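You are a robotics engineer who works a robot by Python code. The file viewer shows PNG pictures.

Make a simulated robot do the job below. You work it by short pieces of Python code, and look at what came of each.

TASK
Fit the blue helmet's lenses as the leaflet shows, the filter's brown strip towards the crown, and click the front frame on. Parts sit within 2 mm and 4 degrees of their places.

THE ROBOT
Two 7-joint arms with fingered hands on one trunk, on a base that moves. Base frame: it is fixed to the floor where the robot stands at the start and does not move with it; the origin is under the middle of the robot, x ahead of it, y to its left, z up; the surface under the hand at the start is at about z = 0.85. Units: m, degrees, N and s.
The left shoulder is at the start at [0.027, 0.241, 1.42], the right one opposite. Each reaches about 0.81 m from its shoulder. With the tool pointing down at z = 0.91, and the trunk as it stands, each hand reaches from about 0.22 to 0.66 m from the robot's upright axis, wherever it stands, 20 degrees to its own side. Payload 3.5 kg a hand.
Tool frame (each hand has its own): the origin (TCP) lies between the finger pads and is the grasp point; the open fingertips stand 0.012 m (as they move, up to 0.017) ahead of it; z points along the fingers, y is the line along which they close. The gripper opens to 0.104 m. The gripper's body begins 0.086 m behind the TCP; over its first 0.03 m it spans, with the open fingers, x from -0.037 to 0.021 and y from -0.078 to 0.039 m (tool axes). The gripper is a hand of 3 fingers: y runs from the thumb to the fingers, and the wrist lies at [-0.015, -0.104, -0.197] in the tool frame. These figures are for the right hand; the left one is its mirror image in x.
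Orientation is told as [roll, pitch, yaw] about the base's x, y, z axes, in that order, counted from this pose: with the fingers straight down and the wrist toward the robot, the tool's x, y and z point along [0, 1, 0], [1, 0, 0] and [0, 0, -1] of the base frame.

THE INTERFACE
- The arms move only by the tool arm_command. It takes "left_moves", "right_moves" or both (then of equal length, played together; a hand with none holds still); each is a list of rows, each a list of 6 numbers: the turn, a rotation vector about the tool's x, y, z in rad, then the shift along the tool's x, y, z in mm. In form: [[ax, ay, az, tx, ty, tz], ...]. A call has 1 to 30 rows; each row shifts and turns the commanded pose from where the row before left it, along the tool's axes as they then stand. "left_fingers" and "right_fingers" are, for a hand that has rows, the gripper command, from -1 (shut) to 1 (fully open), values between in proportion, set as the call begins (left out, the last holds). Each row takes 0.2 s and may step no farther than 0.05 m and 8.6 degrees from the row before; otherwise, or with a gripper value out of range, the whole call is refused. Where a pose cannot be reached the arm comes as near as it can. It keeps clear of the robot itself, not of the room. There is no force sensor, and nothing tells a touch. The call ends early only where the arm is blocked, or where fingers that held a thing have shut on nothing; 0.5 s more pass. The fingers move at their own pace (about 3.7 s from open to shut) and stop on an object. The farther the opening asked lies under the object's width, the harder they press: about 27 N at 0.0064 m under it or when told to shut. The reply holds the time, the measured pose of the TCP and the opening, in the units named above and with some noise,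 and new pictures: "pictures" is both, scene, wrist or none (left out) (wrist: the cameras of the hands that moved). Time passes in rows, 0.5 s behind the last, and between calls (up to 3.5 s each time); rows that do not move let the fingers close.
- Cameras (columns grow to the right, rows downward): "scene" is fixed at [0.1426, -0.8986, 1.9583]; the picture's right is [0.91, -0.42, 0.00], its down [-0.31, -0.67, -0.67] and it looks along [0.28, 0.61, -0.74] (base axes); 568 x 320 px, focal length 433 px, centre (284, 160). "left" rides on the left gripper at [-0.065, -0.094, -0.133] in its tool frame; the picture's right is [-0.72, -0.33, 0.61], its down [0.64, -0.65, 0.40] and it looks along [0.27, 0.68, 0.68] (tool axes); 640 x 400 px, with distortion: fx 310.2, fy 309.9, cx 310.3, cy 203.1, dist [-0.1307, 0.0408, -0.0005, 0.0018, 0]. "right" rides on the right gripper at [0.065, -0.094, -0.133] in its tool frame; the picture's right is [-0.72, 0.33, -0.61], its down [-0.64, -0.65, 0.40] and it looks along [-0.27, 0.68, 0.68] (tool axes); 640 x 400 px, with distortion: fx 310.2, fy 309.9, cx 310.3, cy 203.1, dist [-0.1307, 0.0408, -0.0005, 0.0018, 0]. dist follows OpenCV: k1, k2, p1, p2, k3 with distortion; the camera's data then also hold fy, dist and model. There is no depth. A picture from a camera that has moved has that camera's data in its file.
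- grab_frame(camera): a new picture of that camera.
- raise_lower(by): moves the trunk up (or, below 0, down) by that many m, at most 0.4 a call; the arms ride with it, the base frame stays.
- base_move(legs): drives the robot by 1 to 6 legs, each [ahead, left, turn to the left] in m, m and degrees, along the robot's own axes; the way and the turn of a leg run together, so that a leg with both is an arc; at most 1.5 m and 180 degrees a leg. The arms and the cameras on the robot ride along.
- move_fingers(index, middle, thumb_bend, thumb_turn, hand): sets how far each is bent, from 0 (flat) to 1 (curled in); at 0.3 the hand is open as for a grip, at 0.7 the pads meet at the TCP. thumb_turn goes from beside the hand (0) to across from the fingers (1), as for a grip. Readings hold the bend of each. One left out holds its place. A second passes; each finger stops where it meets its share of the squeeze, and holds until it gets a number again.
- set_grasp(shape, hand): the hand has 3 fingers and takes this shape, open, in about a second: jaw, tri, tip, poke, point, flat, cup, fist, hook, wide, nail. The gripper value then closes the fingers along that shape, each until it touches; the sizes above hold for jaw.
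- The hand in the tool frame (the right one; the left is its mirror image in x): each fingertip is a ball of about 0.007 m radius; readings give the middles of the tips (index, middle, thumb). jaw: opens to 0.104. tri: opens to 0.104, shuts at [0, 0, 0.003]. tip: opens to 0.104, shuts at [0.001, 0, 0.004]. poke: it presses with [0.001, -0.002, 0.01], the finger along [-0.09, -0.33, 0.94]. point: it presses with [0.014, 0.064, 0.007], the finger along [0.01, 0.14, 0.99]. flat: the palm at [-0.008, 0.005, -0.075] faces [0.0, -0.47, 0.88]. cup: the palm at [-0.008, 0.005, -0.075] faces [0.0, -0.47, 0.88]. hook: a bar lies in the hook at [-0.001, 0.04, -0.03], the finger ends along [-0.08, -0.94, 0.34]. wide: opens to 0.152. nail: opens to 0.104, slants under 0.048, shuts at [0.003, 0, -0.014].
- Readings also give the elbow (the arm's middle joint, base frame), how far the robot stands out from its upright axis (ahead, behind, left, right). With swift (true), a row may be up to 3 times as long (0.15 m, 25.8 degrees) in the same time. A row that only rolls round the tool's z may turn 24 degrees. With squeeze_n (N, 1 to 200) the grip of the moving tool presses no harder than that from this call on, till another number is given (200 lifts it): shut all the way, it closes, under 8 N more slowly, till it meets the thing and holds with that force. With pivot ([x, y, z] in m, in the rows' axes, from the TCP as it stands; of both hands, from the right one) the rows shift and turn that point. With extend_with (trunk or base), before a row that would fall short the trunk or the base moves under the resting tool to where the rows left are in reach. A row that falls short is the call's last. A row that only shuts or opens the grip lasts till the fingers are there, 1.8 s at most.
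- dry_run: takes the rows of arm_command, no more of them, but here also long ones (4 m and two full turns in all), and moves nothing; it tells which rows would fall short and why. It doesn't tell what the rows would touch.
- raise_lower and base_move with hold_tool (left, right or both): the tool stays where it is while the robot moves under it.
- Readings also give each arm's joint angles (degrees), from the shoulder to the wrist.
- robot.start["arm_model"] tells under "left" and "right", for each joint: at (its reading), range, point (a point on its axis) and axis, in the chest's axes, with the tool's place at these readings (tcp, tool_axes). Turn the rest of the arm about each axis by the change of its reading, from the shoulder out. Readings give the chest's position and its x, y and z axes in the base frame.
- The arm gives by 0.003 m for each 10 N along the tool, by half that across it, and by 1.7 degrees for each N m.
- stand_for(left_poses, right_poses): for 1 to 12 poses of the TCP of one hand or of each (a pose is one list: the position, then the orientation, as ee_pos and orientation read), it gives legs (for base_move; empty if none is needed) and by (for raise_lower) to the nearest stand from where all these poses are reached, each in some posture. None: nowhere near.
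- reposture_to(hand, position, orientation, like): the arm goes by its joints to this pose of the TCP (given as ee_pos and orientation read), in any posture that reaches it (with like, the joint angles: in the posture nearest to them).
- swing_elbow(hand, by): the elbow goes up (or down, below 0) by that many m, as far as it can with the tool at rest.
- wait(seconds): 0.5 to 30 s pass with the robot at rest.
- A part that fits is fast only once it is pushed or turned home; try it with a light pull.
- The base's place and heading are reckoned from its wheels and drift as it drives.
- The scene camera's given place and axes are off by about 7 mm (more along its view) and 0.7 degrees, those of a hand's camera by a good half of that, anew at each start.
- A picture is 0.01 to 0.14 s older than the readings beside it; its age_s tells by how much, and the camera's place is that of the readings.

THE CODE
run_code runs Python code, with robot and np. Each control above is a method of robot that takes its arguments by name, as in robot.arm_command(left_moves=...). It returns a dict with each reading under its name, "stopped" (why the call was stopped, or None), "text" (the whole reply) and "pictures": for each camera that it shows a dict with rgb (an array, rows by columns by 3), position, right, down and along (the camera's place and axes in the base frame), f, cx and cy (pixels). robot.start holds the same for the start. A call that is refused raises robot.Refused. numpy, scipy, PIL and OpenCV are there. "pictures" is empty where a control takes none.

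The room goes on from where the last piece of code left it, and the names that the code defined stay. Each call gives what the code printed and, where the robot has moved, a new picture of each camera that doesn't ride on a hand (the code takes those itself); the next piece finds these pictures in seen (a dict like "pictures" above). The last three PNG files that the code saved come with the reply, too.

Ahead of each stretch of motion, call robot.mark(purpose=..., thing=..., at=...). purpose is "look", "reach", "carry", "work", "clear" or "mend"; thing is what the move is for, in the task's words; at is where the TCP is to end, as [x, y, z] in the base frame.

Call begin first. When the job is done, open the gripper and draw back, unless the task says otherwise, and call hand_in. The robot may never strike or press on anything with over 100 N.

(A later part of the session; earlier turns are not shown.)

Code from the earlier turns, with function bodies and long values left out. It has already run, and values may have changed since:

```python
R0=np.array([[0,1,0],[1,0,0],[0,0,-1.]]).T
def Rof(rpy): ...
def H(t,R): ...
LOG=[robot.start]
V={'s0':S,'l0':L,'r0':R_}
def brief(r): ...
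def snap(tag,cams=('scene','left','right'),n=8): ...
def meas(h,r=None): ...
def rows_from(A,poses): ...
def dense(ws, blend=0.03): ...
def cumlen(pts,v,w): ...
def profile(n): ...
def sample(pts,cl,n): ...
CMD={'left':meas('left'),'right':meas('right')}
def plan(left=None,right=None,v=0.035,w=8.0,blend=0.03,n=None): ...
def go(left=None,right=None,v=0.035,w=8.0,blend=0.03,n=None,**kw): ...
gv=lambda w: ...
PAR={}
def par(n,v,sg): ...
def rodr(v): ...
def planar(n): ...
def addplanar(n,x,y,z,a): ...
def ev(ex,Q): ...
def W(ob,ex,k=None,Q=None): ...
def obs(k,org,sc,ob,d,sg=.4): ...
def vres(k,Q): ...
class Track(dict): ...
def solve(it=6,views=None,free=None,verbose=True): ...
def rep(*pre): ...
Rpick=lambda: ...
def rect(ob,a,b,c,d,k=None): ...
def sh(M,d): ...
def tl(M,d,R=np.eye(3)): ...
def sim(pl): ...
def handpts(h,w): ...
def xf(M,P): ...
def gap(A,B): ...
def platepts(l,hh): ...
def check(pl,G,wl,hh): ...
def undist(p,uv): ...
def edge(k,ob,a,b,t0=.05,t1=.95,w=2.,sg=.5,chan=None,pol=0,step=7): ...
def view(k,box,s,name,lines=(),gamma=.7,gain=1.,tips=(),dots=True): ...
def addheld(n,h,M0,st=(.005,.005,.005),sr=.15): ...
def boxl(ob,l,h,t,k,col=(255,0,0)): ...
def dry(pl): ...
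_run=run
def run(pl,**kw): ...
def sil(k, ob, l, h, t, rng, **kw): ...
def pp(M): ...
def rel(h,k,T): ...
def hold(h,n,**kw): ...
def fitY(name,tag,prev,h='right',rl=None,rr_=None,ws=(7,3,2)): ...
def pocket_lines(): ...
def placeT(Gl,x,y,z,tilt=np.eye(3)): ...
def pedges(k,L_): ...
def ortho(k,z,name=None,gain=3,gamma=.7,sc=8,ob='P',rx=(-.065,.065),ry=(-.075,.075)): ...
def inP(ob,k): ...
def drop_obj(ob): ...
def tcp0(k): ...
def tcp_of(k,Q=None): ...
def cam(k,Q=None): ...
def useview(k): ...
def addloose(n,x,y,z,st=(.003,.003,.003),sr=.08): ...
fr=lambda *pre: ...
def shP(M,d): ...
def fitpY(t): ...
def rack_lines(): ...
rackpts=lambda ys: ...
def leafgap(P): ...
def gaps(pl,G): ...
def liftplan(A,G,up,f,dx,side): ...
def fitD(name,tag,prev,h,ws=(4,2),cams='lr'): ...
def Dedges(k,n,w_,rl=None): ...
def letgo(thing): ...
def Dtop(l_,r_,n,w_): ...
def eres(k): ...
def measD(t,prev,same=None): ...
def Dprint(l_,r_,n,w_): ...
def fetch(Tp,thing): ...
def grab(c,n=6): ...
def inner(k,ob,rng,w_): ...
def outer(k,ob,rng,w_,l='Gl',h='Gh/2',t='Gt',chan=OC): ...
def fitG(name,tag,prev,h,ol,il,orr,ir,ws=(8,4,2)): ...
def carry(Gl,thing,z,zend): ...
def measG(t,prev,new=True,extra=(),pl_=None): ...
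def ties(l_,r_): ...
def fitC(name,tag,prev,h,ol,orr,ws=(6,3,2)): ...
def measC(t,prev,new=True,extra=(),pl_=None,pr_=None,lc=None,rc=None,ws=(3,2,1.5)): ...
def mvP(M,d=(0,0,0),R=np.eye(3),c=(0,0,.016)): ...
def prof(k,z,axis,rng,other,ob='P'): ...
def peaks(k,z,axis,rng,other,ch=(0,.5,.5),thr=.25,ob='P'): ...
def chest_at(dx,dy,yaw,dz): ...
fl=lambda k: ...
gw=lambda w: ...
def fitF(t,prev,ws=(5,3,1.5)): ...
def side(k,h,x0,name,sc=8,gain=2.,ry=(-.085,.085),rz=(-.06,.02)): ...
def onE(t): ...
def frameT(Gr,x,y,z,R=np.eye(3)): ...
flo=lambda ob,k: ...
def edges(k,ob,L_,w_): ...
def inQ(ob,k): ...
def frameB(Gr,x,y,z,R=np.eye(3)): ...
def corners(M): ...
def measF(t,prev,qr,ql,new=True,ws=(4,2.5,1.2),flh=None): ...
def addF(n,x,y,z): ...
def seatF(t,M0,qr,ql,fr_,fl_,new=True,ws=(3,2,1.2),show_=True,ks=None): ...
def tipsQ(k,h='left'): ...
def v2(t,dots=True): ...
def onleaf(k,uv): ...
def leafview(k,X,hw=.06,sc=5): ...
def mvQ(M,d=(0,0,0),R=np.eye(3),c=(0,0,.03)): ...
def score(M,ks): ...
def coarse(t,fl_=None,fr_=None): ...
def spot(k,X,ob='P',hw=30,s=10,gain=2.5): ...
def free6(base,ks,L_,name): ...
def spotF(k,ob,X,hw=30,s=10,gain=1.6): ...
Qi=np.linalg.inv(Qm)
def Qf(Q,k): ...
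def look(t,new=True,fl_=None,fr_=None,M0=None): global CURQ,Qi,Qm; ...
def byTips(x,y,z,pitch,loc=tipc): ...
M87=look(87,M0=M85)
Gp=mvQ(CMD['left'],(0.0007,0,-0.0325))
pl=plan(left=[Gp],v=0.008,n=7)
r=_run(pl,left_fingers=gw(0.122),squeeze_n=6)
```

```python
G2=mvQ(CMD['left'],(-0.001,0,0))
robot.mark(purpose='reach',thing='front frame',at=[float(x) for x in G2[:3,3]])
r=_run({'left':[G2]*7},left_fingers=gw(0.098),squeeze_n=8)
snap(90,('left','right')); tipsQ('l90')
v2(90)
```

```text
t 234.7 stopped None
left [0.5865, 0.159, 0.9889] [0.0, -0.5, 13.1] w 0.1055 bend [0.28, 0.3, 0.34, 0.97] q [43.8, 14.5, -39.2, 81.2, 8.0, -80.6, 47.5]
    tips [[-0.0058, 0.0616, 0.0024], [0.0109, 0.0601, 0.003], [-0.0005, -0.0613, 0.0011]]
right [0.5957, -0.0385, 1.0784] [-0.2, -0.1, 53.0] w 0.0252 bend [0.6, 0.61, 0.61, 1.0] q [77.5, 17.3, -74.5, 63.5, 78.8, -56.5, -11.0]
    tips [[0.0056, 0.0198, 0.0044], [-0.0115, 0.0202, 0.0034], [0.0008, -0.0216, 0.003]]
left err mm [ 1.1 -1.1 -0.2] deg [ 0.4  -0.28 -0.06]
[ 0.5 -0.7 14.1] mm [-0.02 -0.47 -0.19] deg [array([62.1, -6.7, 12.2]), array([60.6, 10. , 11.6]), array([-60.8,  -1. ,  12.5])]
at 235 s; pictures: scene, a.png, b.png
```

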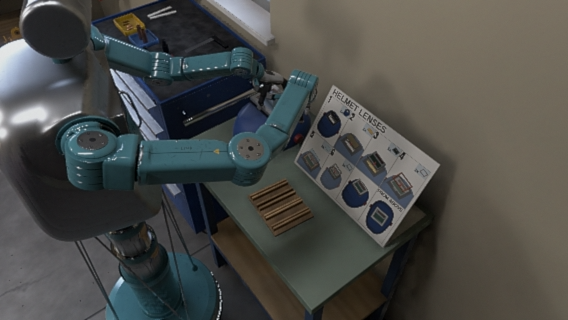

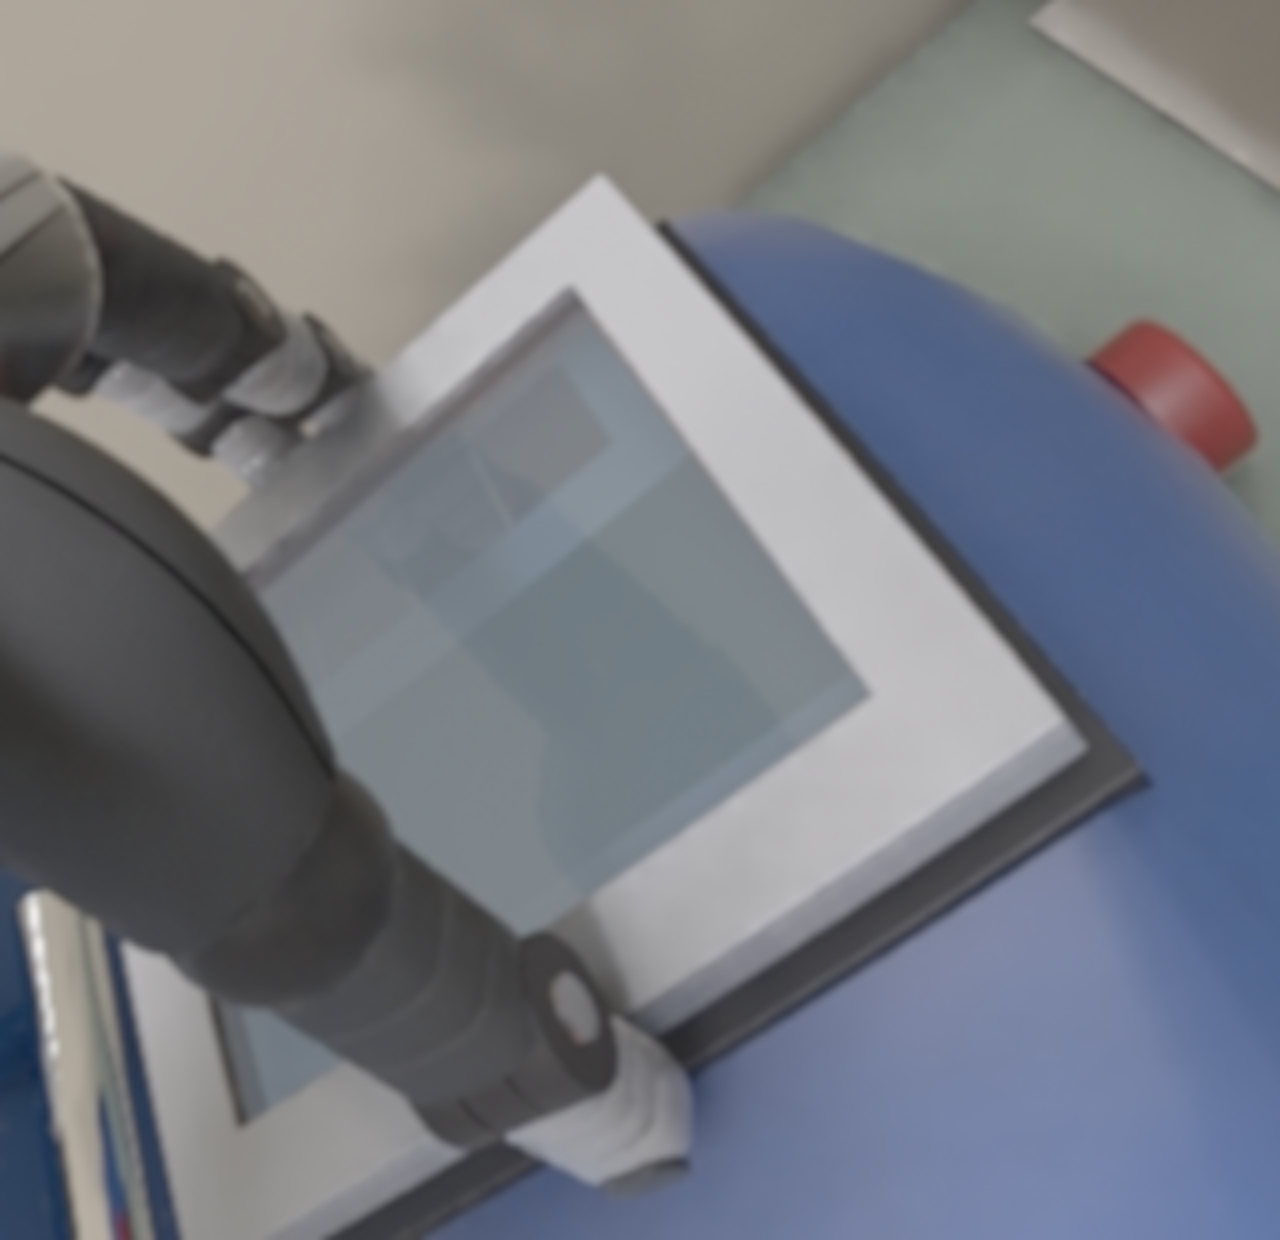

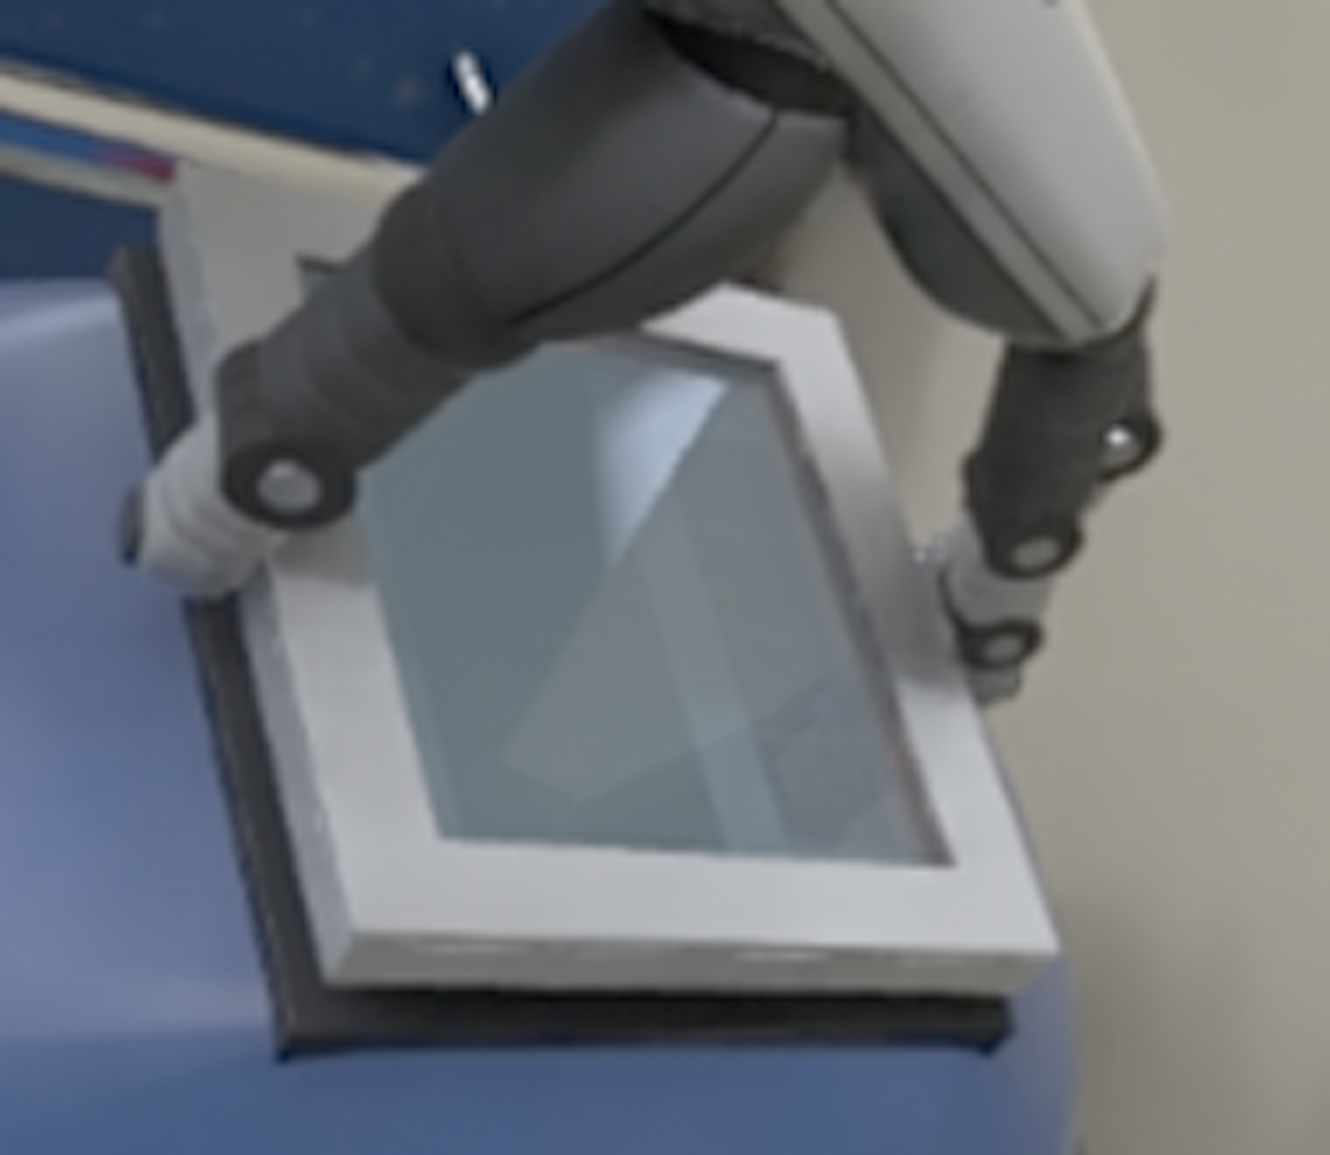

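```python
G3=mvQ(G2,(0,0,0.004))
robot.mark(purpose='work',thing='front frame',at=[float(x) for x in G3[:3,3]])
r=_run({'left':[mvQ(G2,(0,0,z)) for z in (0.001,0.0025,0.004)]})
snap(91,('left','right')); tipsQ('l91')
v2(91)
```

```text
t 235.5 stopped None
left [0.5868, 0.1608, 0.9902] [0.0, -0.3, 13.1] w 0.1054 bend [0.28, 0.3, 0.34, 0.97] q [43.9, 14.5, -39.1, 81.4, 8.2, -81.0, 47.4]
    tips [[-0.0058, 0.0616, 0.0024], [0.0109, 0.0601, 0.003], [0.0004, -0.0595, 0.001]]
right [0.5961, -0.0384, 1.0782] [-0.1, -0.1, 53.0] w 0.0252 bend [0.6, 0.61, 0.61, 1.0] q [77.5, 17.3, -74.5, 63.5, 78.8, -56.6, -11.0]
    tips [[0.0056, 0.0198, 0.0044], [-0.0115, 0.0202, 0.0034], [0.0008, -0.0216, 0.003]]
left err mm [ 1.4  0.7 -2.9] deg [ 0.35 -0.08 -0.06]
[ 0.7  0.4 16. ] mm [ 0.03 -0.3  -0.16] deg [array([62.3, -5.6, 13.9]), array([60.8, 11.2, 13.3]), array([-58.8,   1. ,  14.7])]
at 235 s; pictures: scene, a.png, b.png
```

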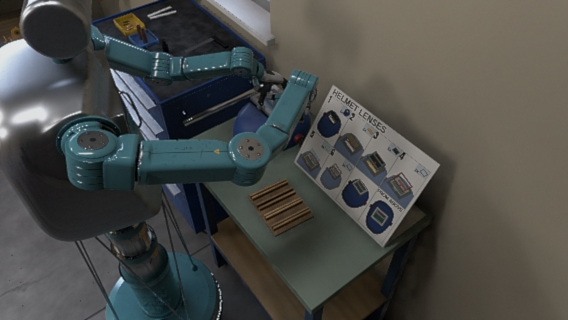

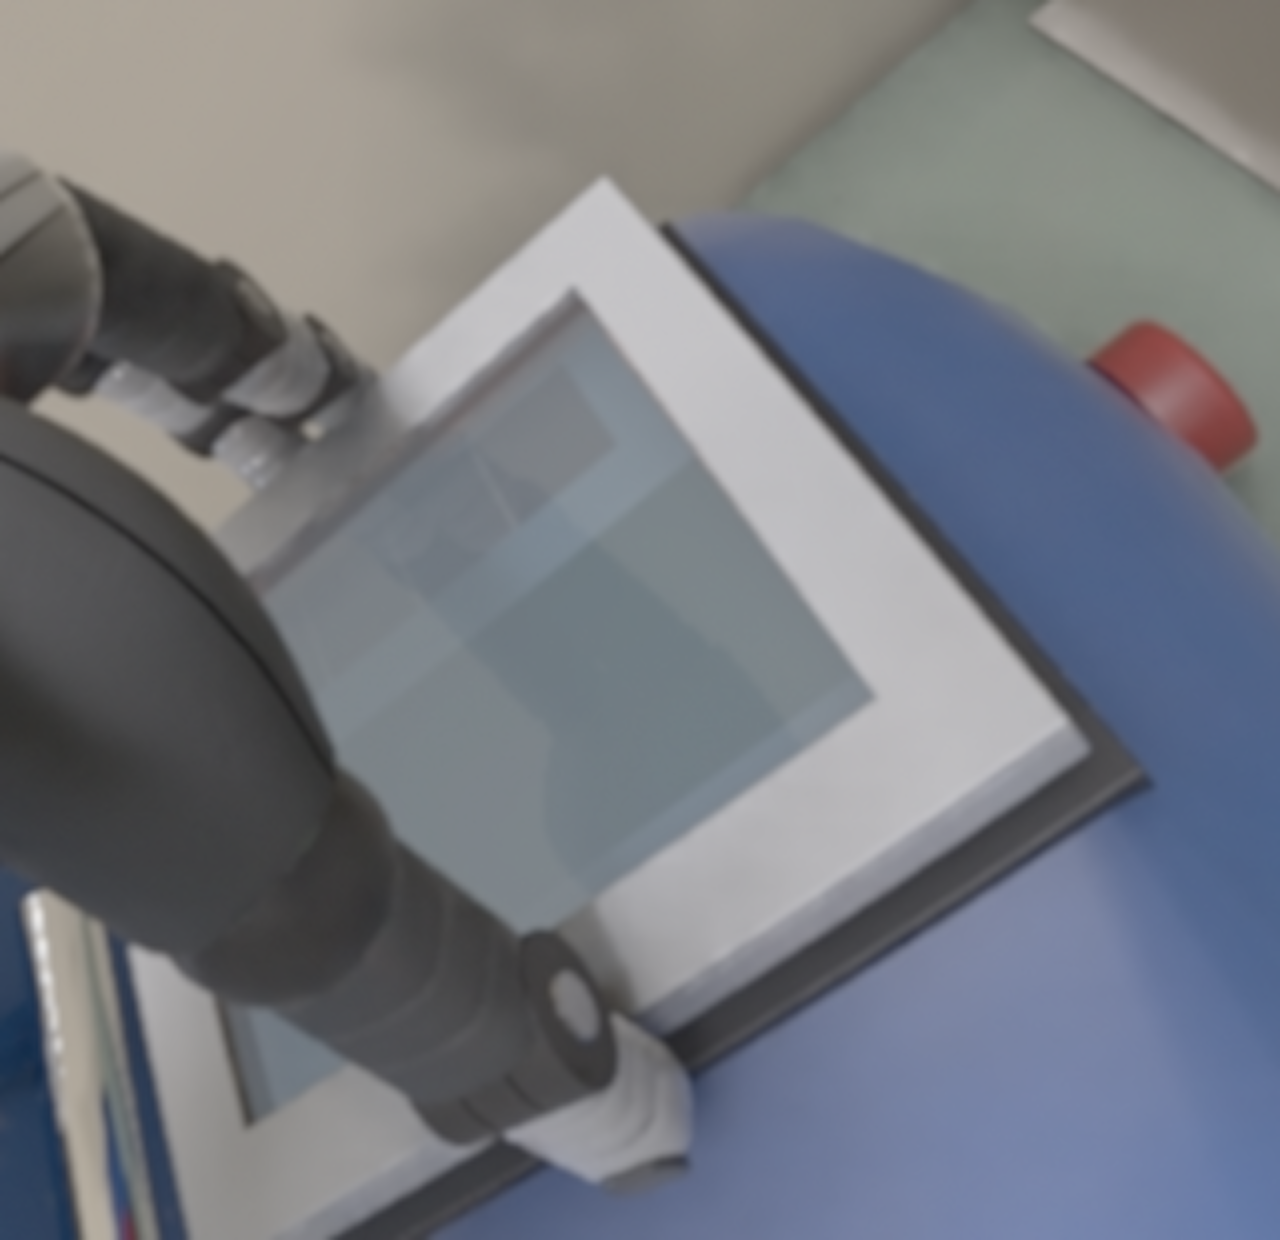

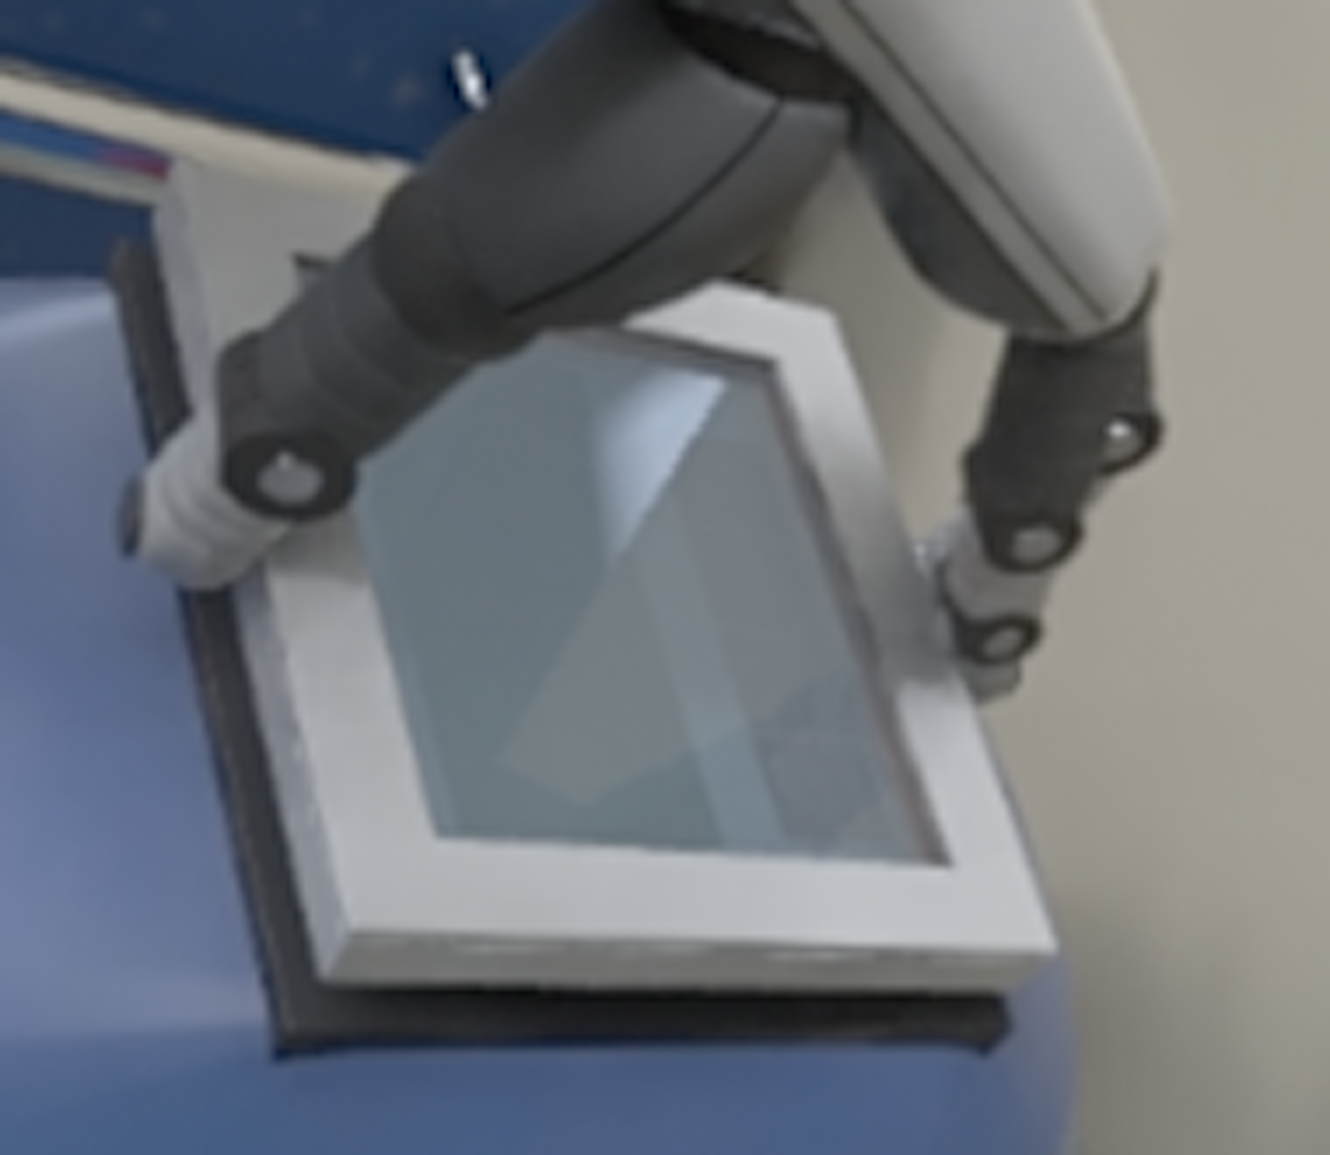

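```python
snap(92,('left','right'))
print(V['l90']['position'],V['l91']['position'],V['l92']['position'])
def img(k): 
    a=V[k]['rgb']; return np.asarray(a,float)
import cv2
from PIL import Image
def blink(k1,k2,box,s,name):
    a=img(k1).mean(2); b=img(k2).mean(2); b*=a.mean()/b.mean()
    x0,y0,x1,y1=box
    c=np.dstack([a,b,b])[y0:y1,x0:x1]; c=255*(np.clip(c,0,255)/255)**.7
    Image.fromarray(cv2.resize(c.astype(np.uint8),None,fx=s,fy=s,interpolation=cv2.INTER_CUBIC)).save(name)
blink('r90','r92',(0,0,640,400),2,'a.png')
blink('l90','l92',(0,0,640,400),2,'b.png')
```

```text
[0.5097 0.0747 1.1208] [0.5098 0.0749 1.1234] [0.5098 0.0749 1.1234]
at 235 s; pictures: a.png, b.png
```

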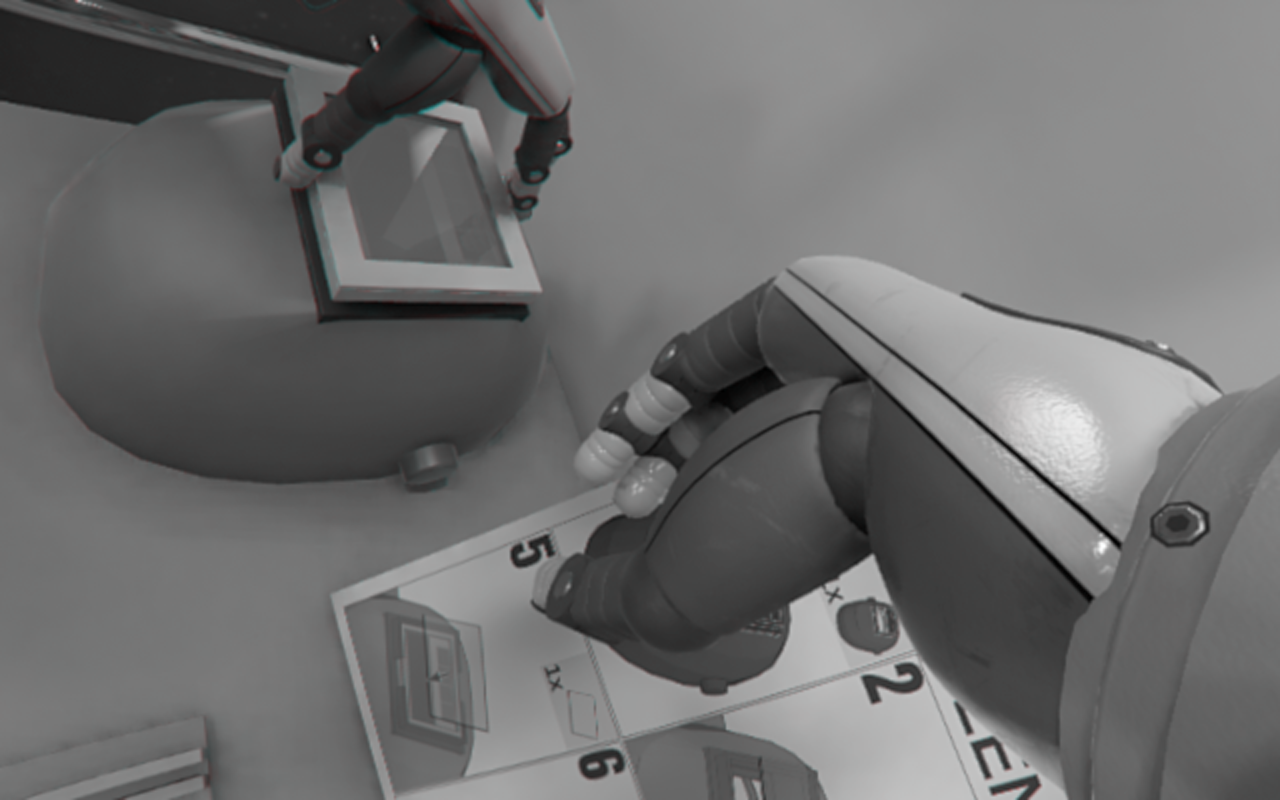

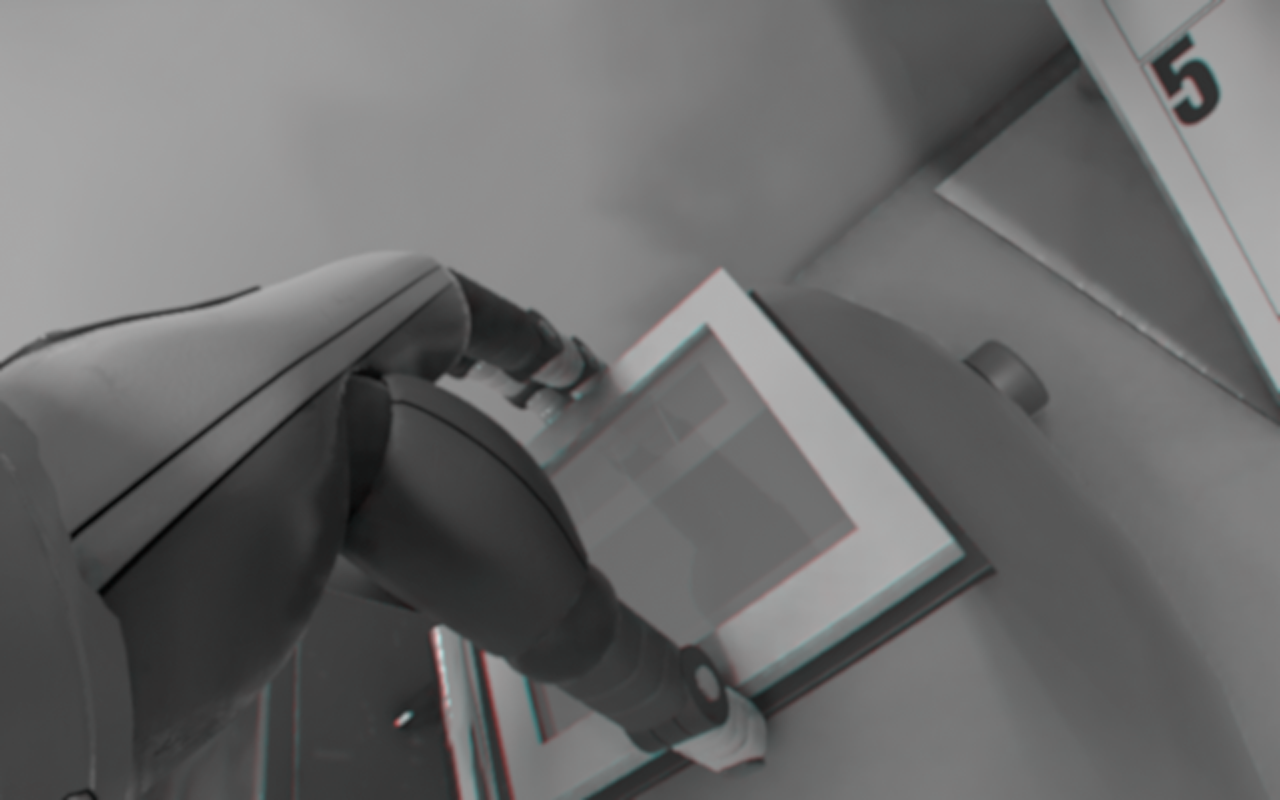

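```python
L1=mvQ(CMD['left'],(0,0,0.05)); L2=H([0.46,0.17,1.10],Rof([0,0,13]))
R1=sh(CMD['right'],[-0.06,-0.02,0.02]); R2=H([0.45,-0.17,1.11],Rof([0,0,25]))
pl=plan(left=[L1,L2],right=[R1,R2],v=0.028)
pl={'left':[CMD['left']]*3+list(pl['left']),'right':list(plan(right=[R1,R2],n=len(pl['left'])+3)['right'])}
print(dry(pl),len(pl['left']))
try: sim(pl)
except Exception as e: print('sim',e)
for i,M in enumerate(pl['right']):
    w=min(.152,.025+0.045*.2*(i+1)); print(i,M[:3,3].round(3),round(w,3),leafgap(xf(pl['right'][max(i-1,0)],handpts('right',w))), pl['left'][i][:3,3].round(3))
```

```text
14 rows: every row is in reach
True 14
left 0 [0.585 0.16  0.993] [ 44.  15. -39.  82.   9. -81.  47.] 0.0 elb [0.25 0.3  1.13] wr [0.48 0.15 1.19] cam [0.51 0.08 1.13]
left 3 [0.585 0.16  0.997] [ 44.  15. -39.  82.   9. -82.  47.] 0.0 elb [0.25 0.3  1.13] wr [0.48 0.15 1.19] cam [0.51 0.08 1.13]
left 6 [0.573 0.161 1.046] [ 46.  16. -37.  90.  11. -91.  46.] 0.0 elb [0.26 0.31 1.14] wr [0.47 0.15 1.24] cam [0.5  0.08 1.18]
left 9 [0.512 0.166 1.076] [  42.   20.  -36.  109.   12. -103.   49.] 0.0 elb [0.24 0.33 1.13] wr [0.41 0.16 1.27] cam [0.43 0.08 1.21]
left 12 [0.463 0.17  1.098] [  39.   22.  -34.  121.   13. -113.   51.] 0.0 elb [0.23 0.34 1.13] wr [0.36 0.16 1.3 ] cam [0.39 0.09 1.23]
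left 13 [0.46 0.17 1.1 ] [  39.   22.  -34.  122.   13. -114.   51.] 0.0 elb [0.23 0.34 1.12] wr [0.35 0.16 1.3 ] cam [0.38 0.09 1.23]
right 0 [ 0.593 -0.039  1.081] [ 78.  18. -75.  64.  79. -57. -10.] 0.0 elb [ 0.32 -0.31  1.27] wr [ 0.54 -0.13  1.28] cam [ 0.48 -0.07  1.21]
right 3 [ 0.554 -0.053  1.094] [ 77.  26. -75.  81.  75. -58.  -0.] 0.0 elb [ 0.31 -0.35  1.27] wr [ 0.5  -0.15  1.29] cam [ 0.45 -0.09  1.23]
right 6 [ 0.513 -0.089  1.102] [ 77.  37. -76.  99.  68. -61.  17.] 0.0 elb [ 0.29 -0.4   1.27] wr [ 0.45 -0.17  1.3 ] cam [ 0.4  -0.11  1.24]
right 9 [ 0.479 -0.133  1.107] [ 75.  47. -75. 113.  60. -65.  33.] 0.0 elb [ 0.25 -0.44  1.28] wr [ 0.4 -0.2  1.3] cam [ 0.36 -0.13  1.24]
right 12 [ 0.452 -0.168  1.11 ] [ 74.  54. -74. 122.  56. -68.  44.] 0.0 elb [ 0.23 -0.47  1.28] wr [ 0.36 -0.23  1.31] cam [ 0.34 -0.15  1.24]
right 13 [ 0.45 -0.17  1.11] [ 74.  55. -74. 123.  56. -69.  45.] 0.0 elb [ 0.23 -0.47  1.28] wr [ 0.36 -0.23  1.31] cam [ 0.34 -0.15  1.24]
0 [ 0.593 -0.039  1.081] 0.034 0.07299539151738677 [0.585 0.16  0.993]
1 [ 0.585 -0.042  1.083] 0.043 0.07000356252823456 [0.585 0.16  0.993]
2 [ 0.571 -0.047  1.088] 0.052 0.0761059848829082 [0.585 0.16  0.993]
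3 [ 0.554 -0.053  1.094] 0.061 0.08827124146679943 [0.585 0.16  0.997]
4 [ 0.538 -0.062  1.098] 0.07 0.10331953853726056 [0.585 0.16  1.008]
5 [ 0.525 -0.074  1.101] 0.079 0.11709816796792635 [0.585 0.16  1.027]
6 [ 0.513 -0.089  1.102] 0.088 0.12870027455736188 [0.573 0.161 1.046]
7 [ 0.501 -0.104  1.104] 0.097 0.13789716079714137 [0.553 0.163 1.058]
8 [ 0.49  -0.118  1.105] 0.106 0.1466112858309116 [0.533 0.164 1.067]
9 [ 0.479 -0.133  1.107] 0.115 0.15529240535703087 [0.512 0.166 1.076]
10 [ 0.467 -0.148  1.108] 0.124 0.16398753859038748 [0.491 0.168 1.086]
11 [ 0.458 -0.16   1.109] 0.133 0.1727445125104896 [0.474 0.169 1.094]
12 [ 0.452 -0.168  1.11 ] 0.142 0.17949543053097136 [0.463 0.17  1.098]
13 [ 0.45 -0.17  1.11] 0.151 0.18206600489590863 [0.46 0.17 1.1 ]
at 235 s; pictures: scene
```

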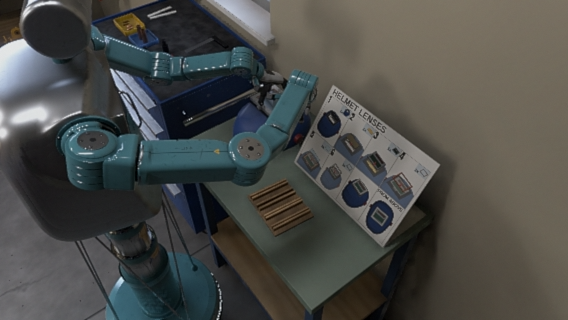

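```python
L2=H([0.47,0.165,1.12],Rof([0,-10,13]))
R2=H([0.47,-0.15,1.11],Rof([0,0,35]))
pl=plan(left=[L1,L2],v=0.028)
pl={'left':[CMD['left']]*4+list(pl['left']),'right':list(plan(right=[R1,R2],n=len(pl['left'])+4)['right'])}
assert dry(pl); sim({'left':pl['left']})
print(min(gap(xf(a,handpts('left',.15)),xf(b,handpts('right',.15))) for a,b in zip(pl['left'],pl['right'])))
robot.mark(purpose='clear',thing='front frame',at=[float(x) for x in L2[:3,3]])
r=_run(pl,left_fingers=1.0,right_fingers=1.0)
snap(93)
view('l93',(0,0,640,400),2,'a.png',dots=False); view('r93',(0,0,640,400),2,'b.png',dots=False); view('s93',(150,40,450,280),4,'c.png',dots=False)
```

```text
14 rows: every row is in reach
left 0 [0.585 0.16  0.993] [ 44.  15. -39.  82.   9. -81.  47.] 0.0 elb [0.25 0.3  1.13] wr [0.48 0.15 1.19] cam [0.51 0.08 1.13]
left 3 [0.585 0.16  0.993] [ 44.  15. -39.  82.   9. -81.  47.] 0.0 elb [0.25 0.3  1.13] wr [0.48 0.15 1.19] cam [0.51 0.08 1.13]
left 6 [0.584 0.16  1.032] [ 47.  15. -38.  86.  10. -87.  46.] 0.0 elb [0.26 0.3  1.14] wr [0.48 0.15 1.23] cam [0.51 0.08 1.17]
left 9 [0.525 0.163 1.083] [  42.   20.  -37.  109.    8. -100.   50.] 0.0 elb [0.24 0.33 1.13] wr [0.4  0.15 1.27] cam [0.44 0.08 1.21]
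left 12 [0.474 0.165 1.118] [  39.   23.  -38.  125.    5. -110.   52.] 0.0 elb [0.22 0.34 1.13] wr [0.34 0.15 1.29] cam [0.38 0.08 1.23]
left 13 [0.47  0.165 1.12 ] [  39.   23.  -38.  126.    5. -111.   52.] 0.0 elb [0.22 0.34 1.13] wr [0.33 0.15 1.3 ] cam [0.37 0.08 1.23]
0.07757144121427953
t 238.7 stopped None
left [0.4703, 0.1635, 1.1183] [0.0, -10.2, 12.9] w 0.1518 bend [0.14, 0.16, 0.0, 1.0] q [39.2, 22.7, -38.5, 126.0, 4.3, -110.3, 52.1]
    tips [[-0.0063, 0.083, -0.0148], [0.0105, 0.0831, -0.0125], [0.0006, -0.0835, -0.0152]]
right [0.4698, -0.1498, 1.108] [-0.2, -0.3, 35.1] w 0.1514 bend [0.14, 0.16, 0.0, 1.0] q [74.0, 50.7, -73.9, 115.8, 61.6, -63.7, 31.1]
    tips [[0.0064, 0.0835, -0.0133], [-0.0111, 0.0823, -0.0128], [0.0004, -0.0833, -0.0152]]
left err mm [ 0.3 -1.5 -1.7] deg [ 0.04 -0.19 -0.1 ]
right err mm [-0.2  0.2 -2. ] deg [ 0.01 -0.36  0.1 ]
at 239 s; pictures: scene, a.png, b.png, c.png
```

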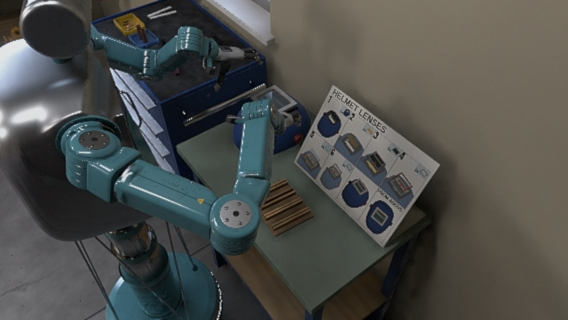

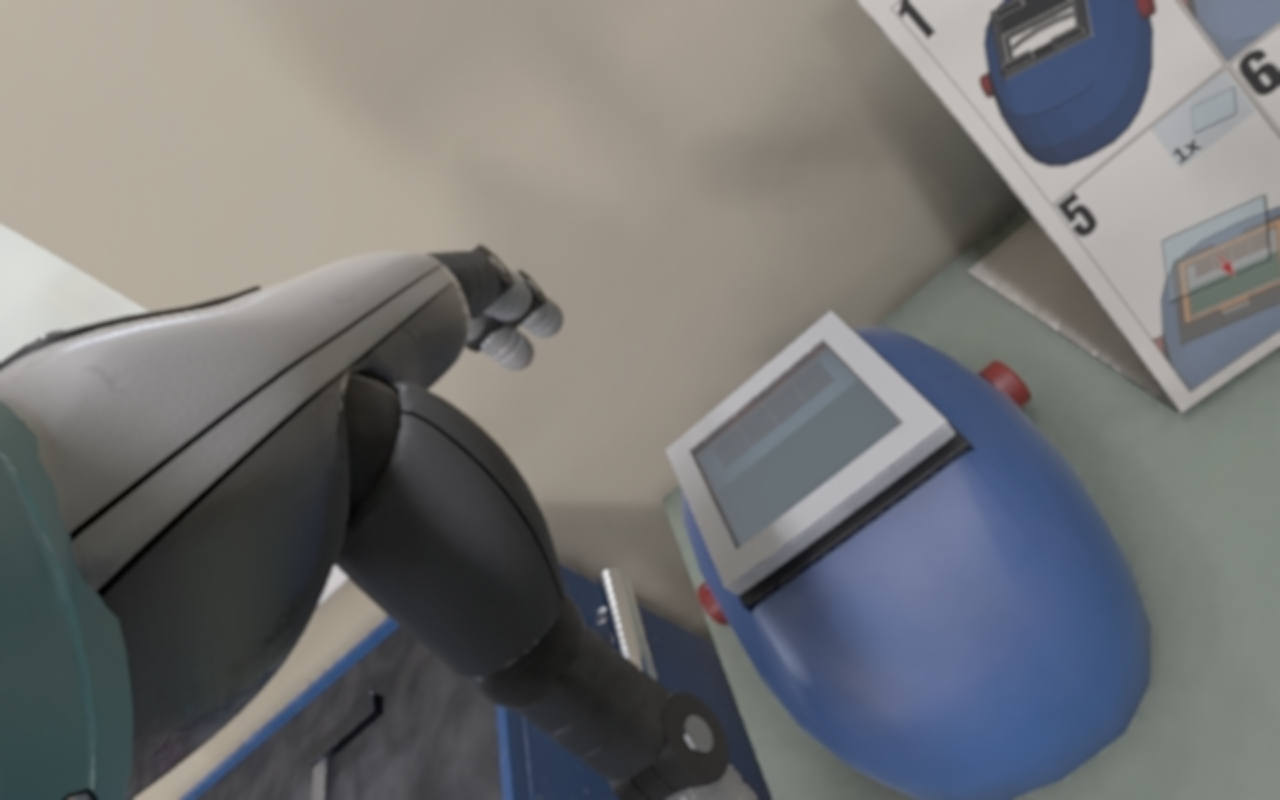

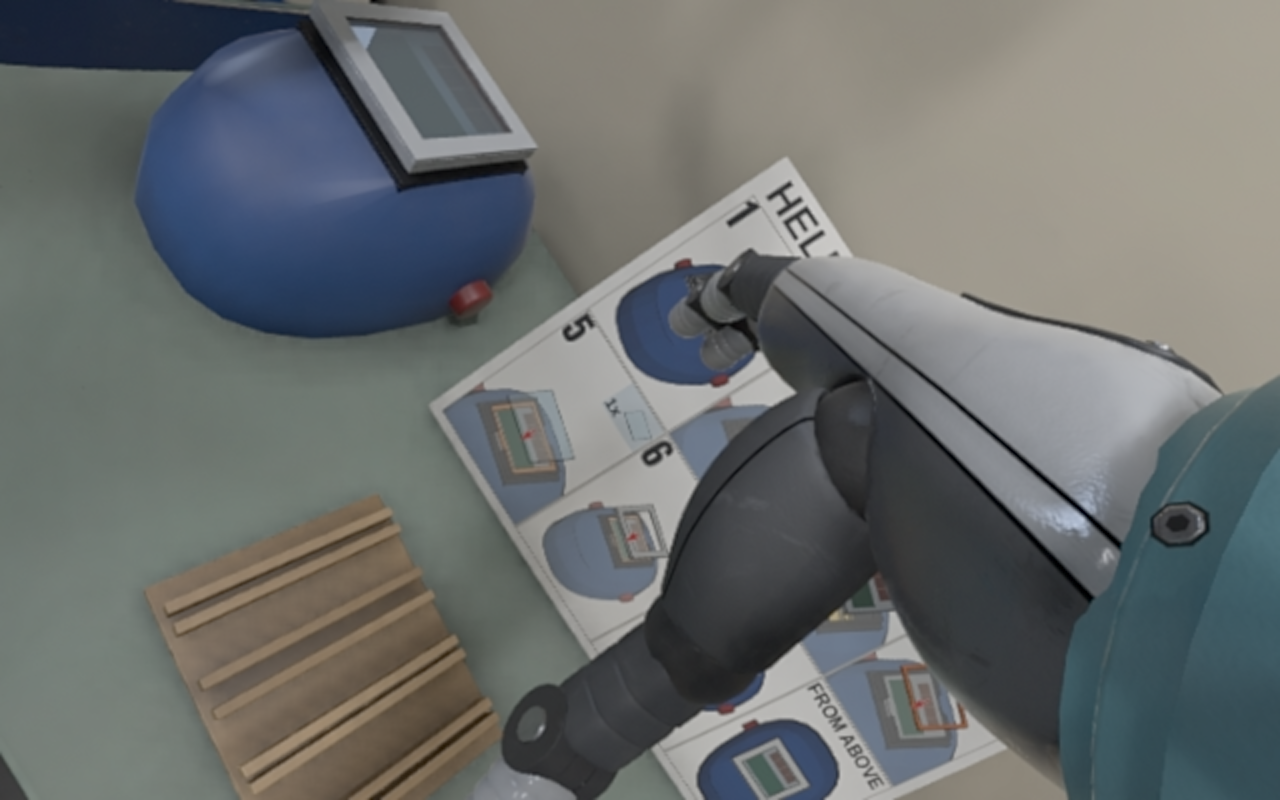

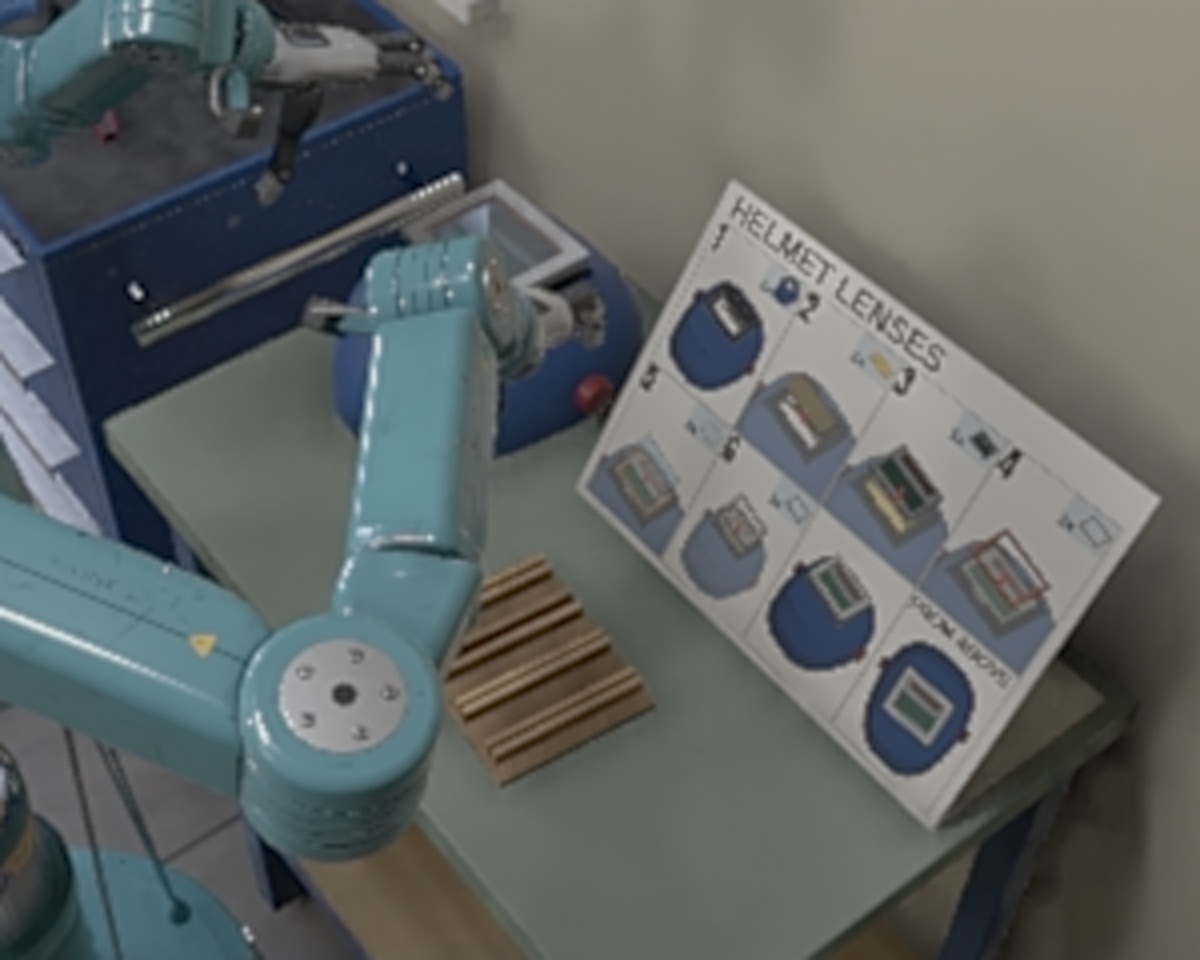

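```python
try:
    M93=look(93,new=False,M0=M87)
except Exception as e:
    print('fit failed',e)
view('l93',(320,140,500,320),6,'a.png',gamma=.6,gain=1.1); view('r93',(140,0,280,105),8,'b.png',gamma=.6,gain=1.2)
a=np.asarray(robot.start['pictures']['scene']['rgb'],float); b=img('s93')
c=np.vstack([a,b]); c=255*(np.clip(c,0,255)/255)**.7
Image.fromarray(cv2.resize(c.astype(np.uint8),None,fx=2,fy=2,interpolation=cv2.INTER_CUBIC)).save('c.png')
```

```text
{'l93': 0.41, 'r93': 0.23}
helmet shift [-0.6 -1.8  0. ] mm [0.  0.  0.6] deg
frame [-0.7 -0.2 18.5] mm [-0.1   0.02  0.02] deg {'FL': [-0.7, -0.2, 6.6], 'FR': [-0.7, -0.2, 6.8], 'NL': [-0.7, -0.2, 6.7], 'NR': [-0.7, -0.2, 6.9]}
[-110.7   29.3  143.7] mm [  0.03 -10.16  -0.37] deg [array([-31.6,  22.5, 172.9]), array([-31. ,  39.3, 170.7]), array([-195.5,   30.4,  143.9])]
at 239 s; pictures: a.png, b.png, c.png
```

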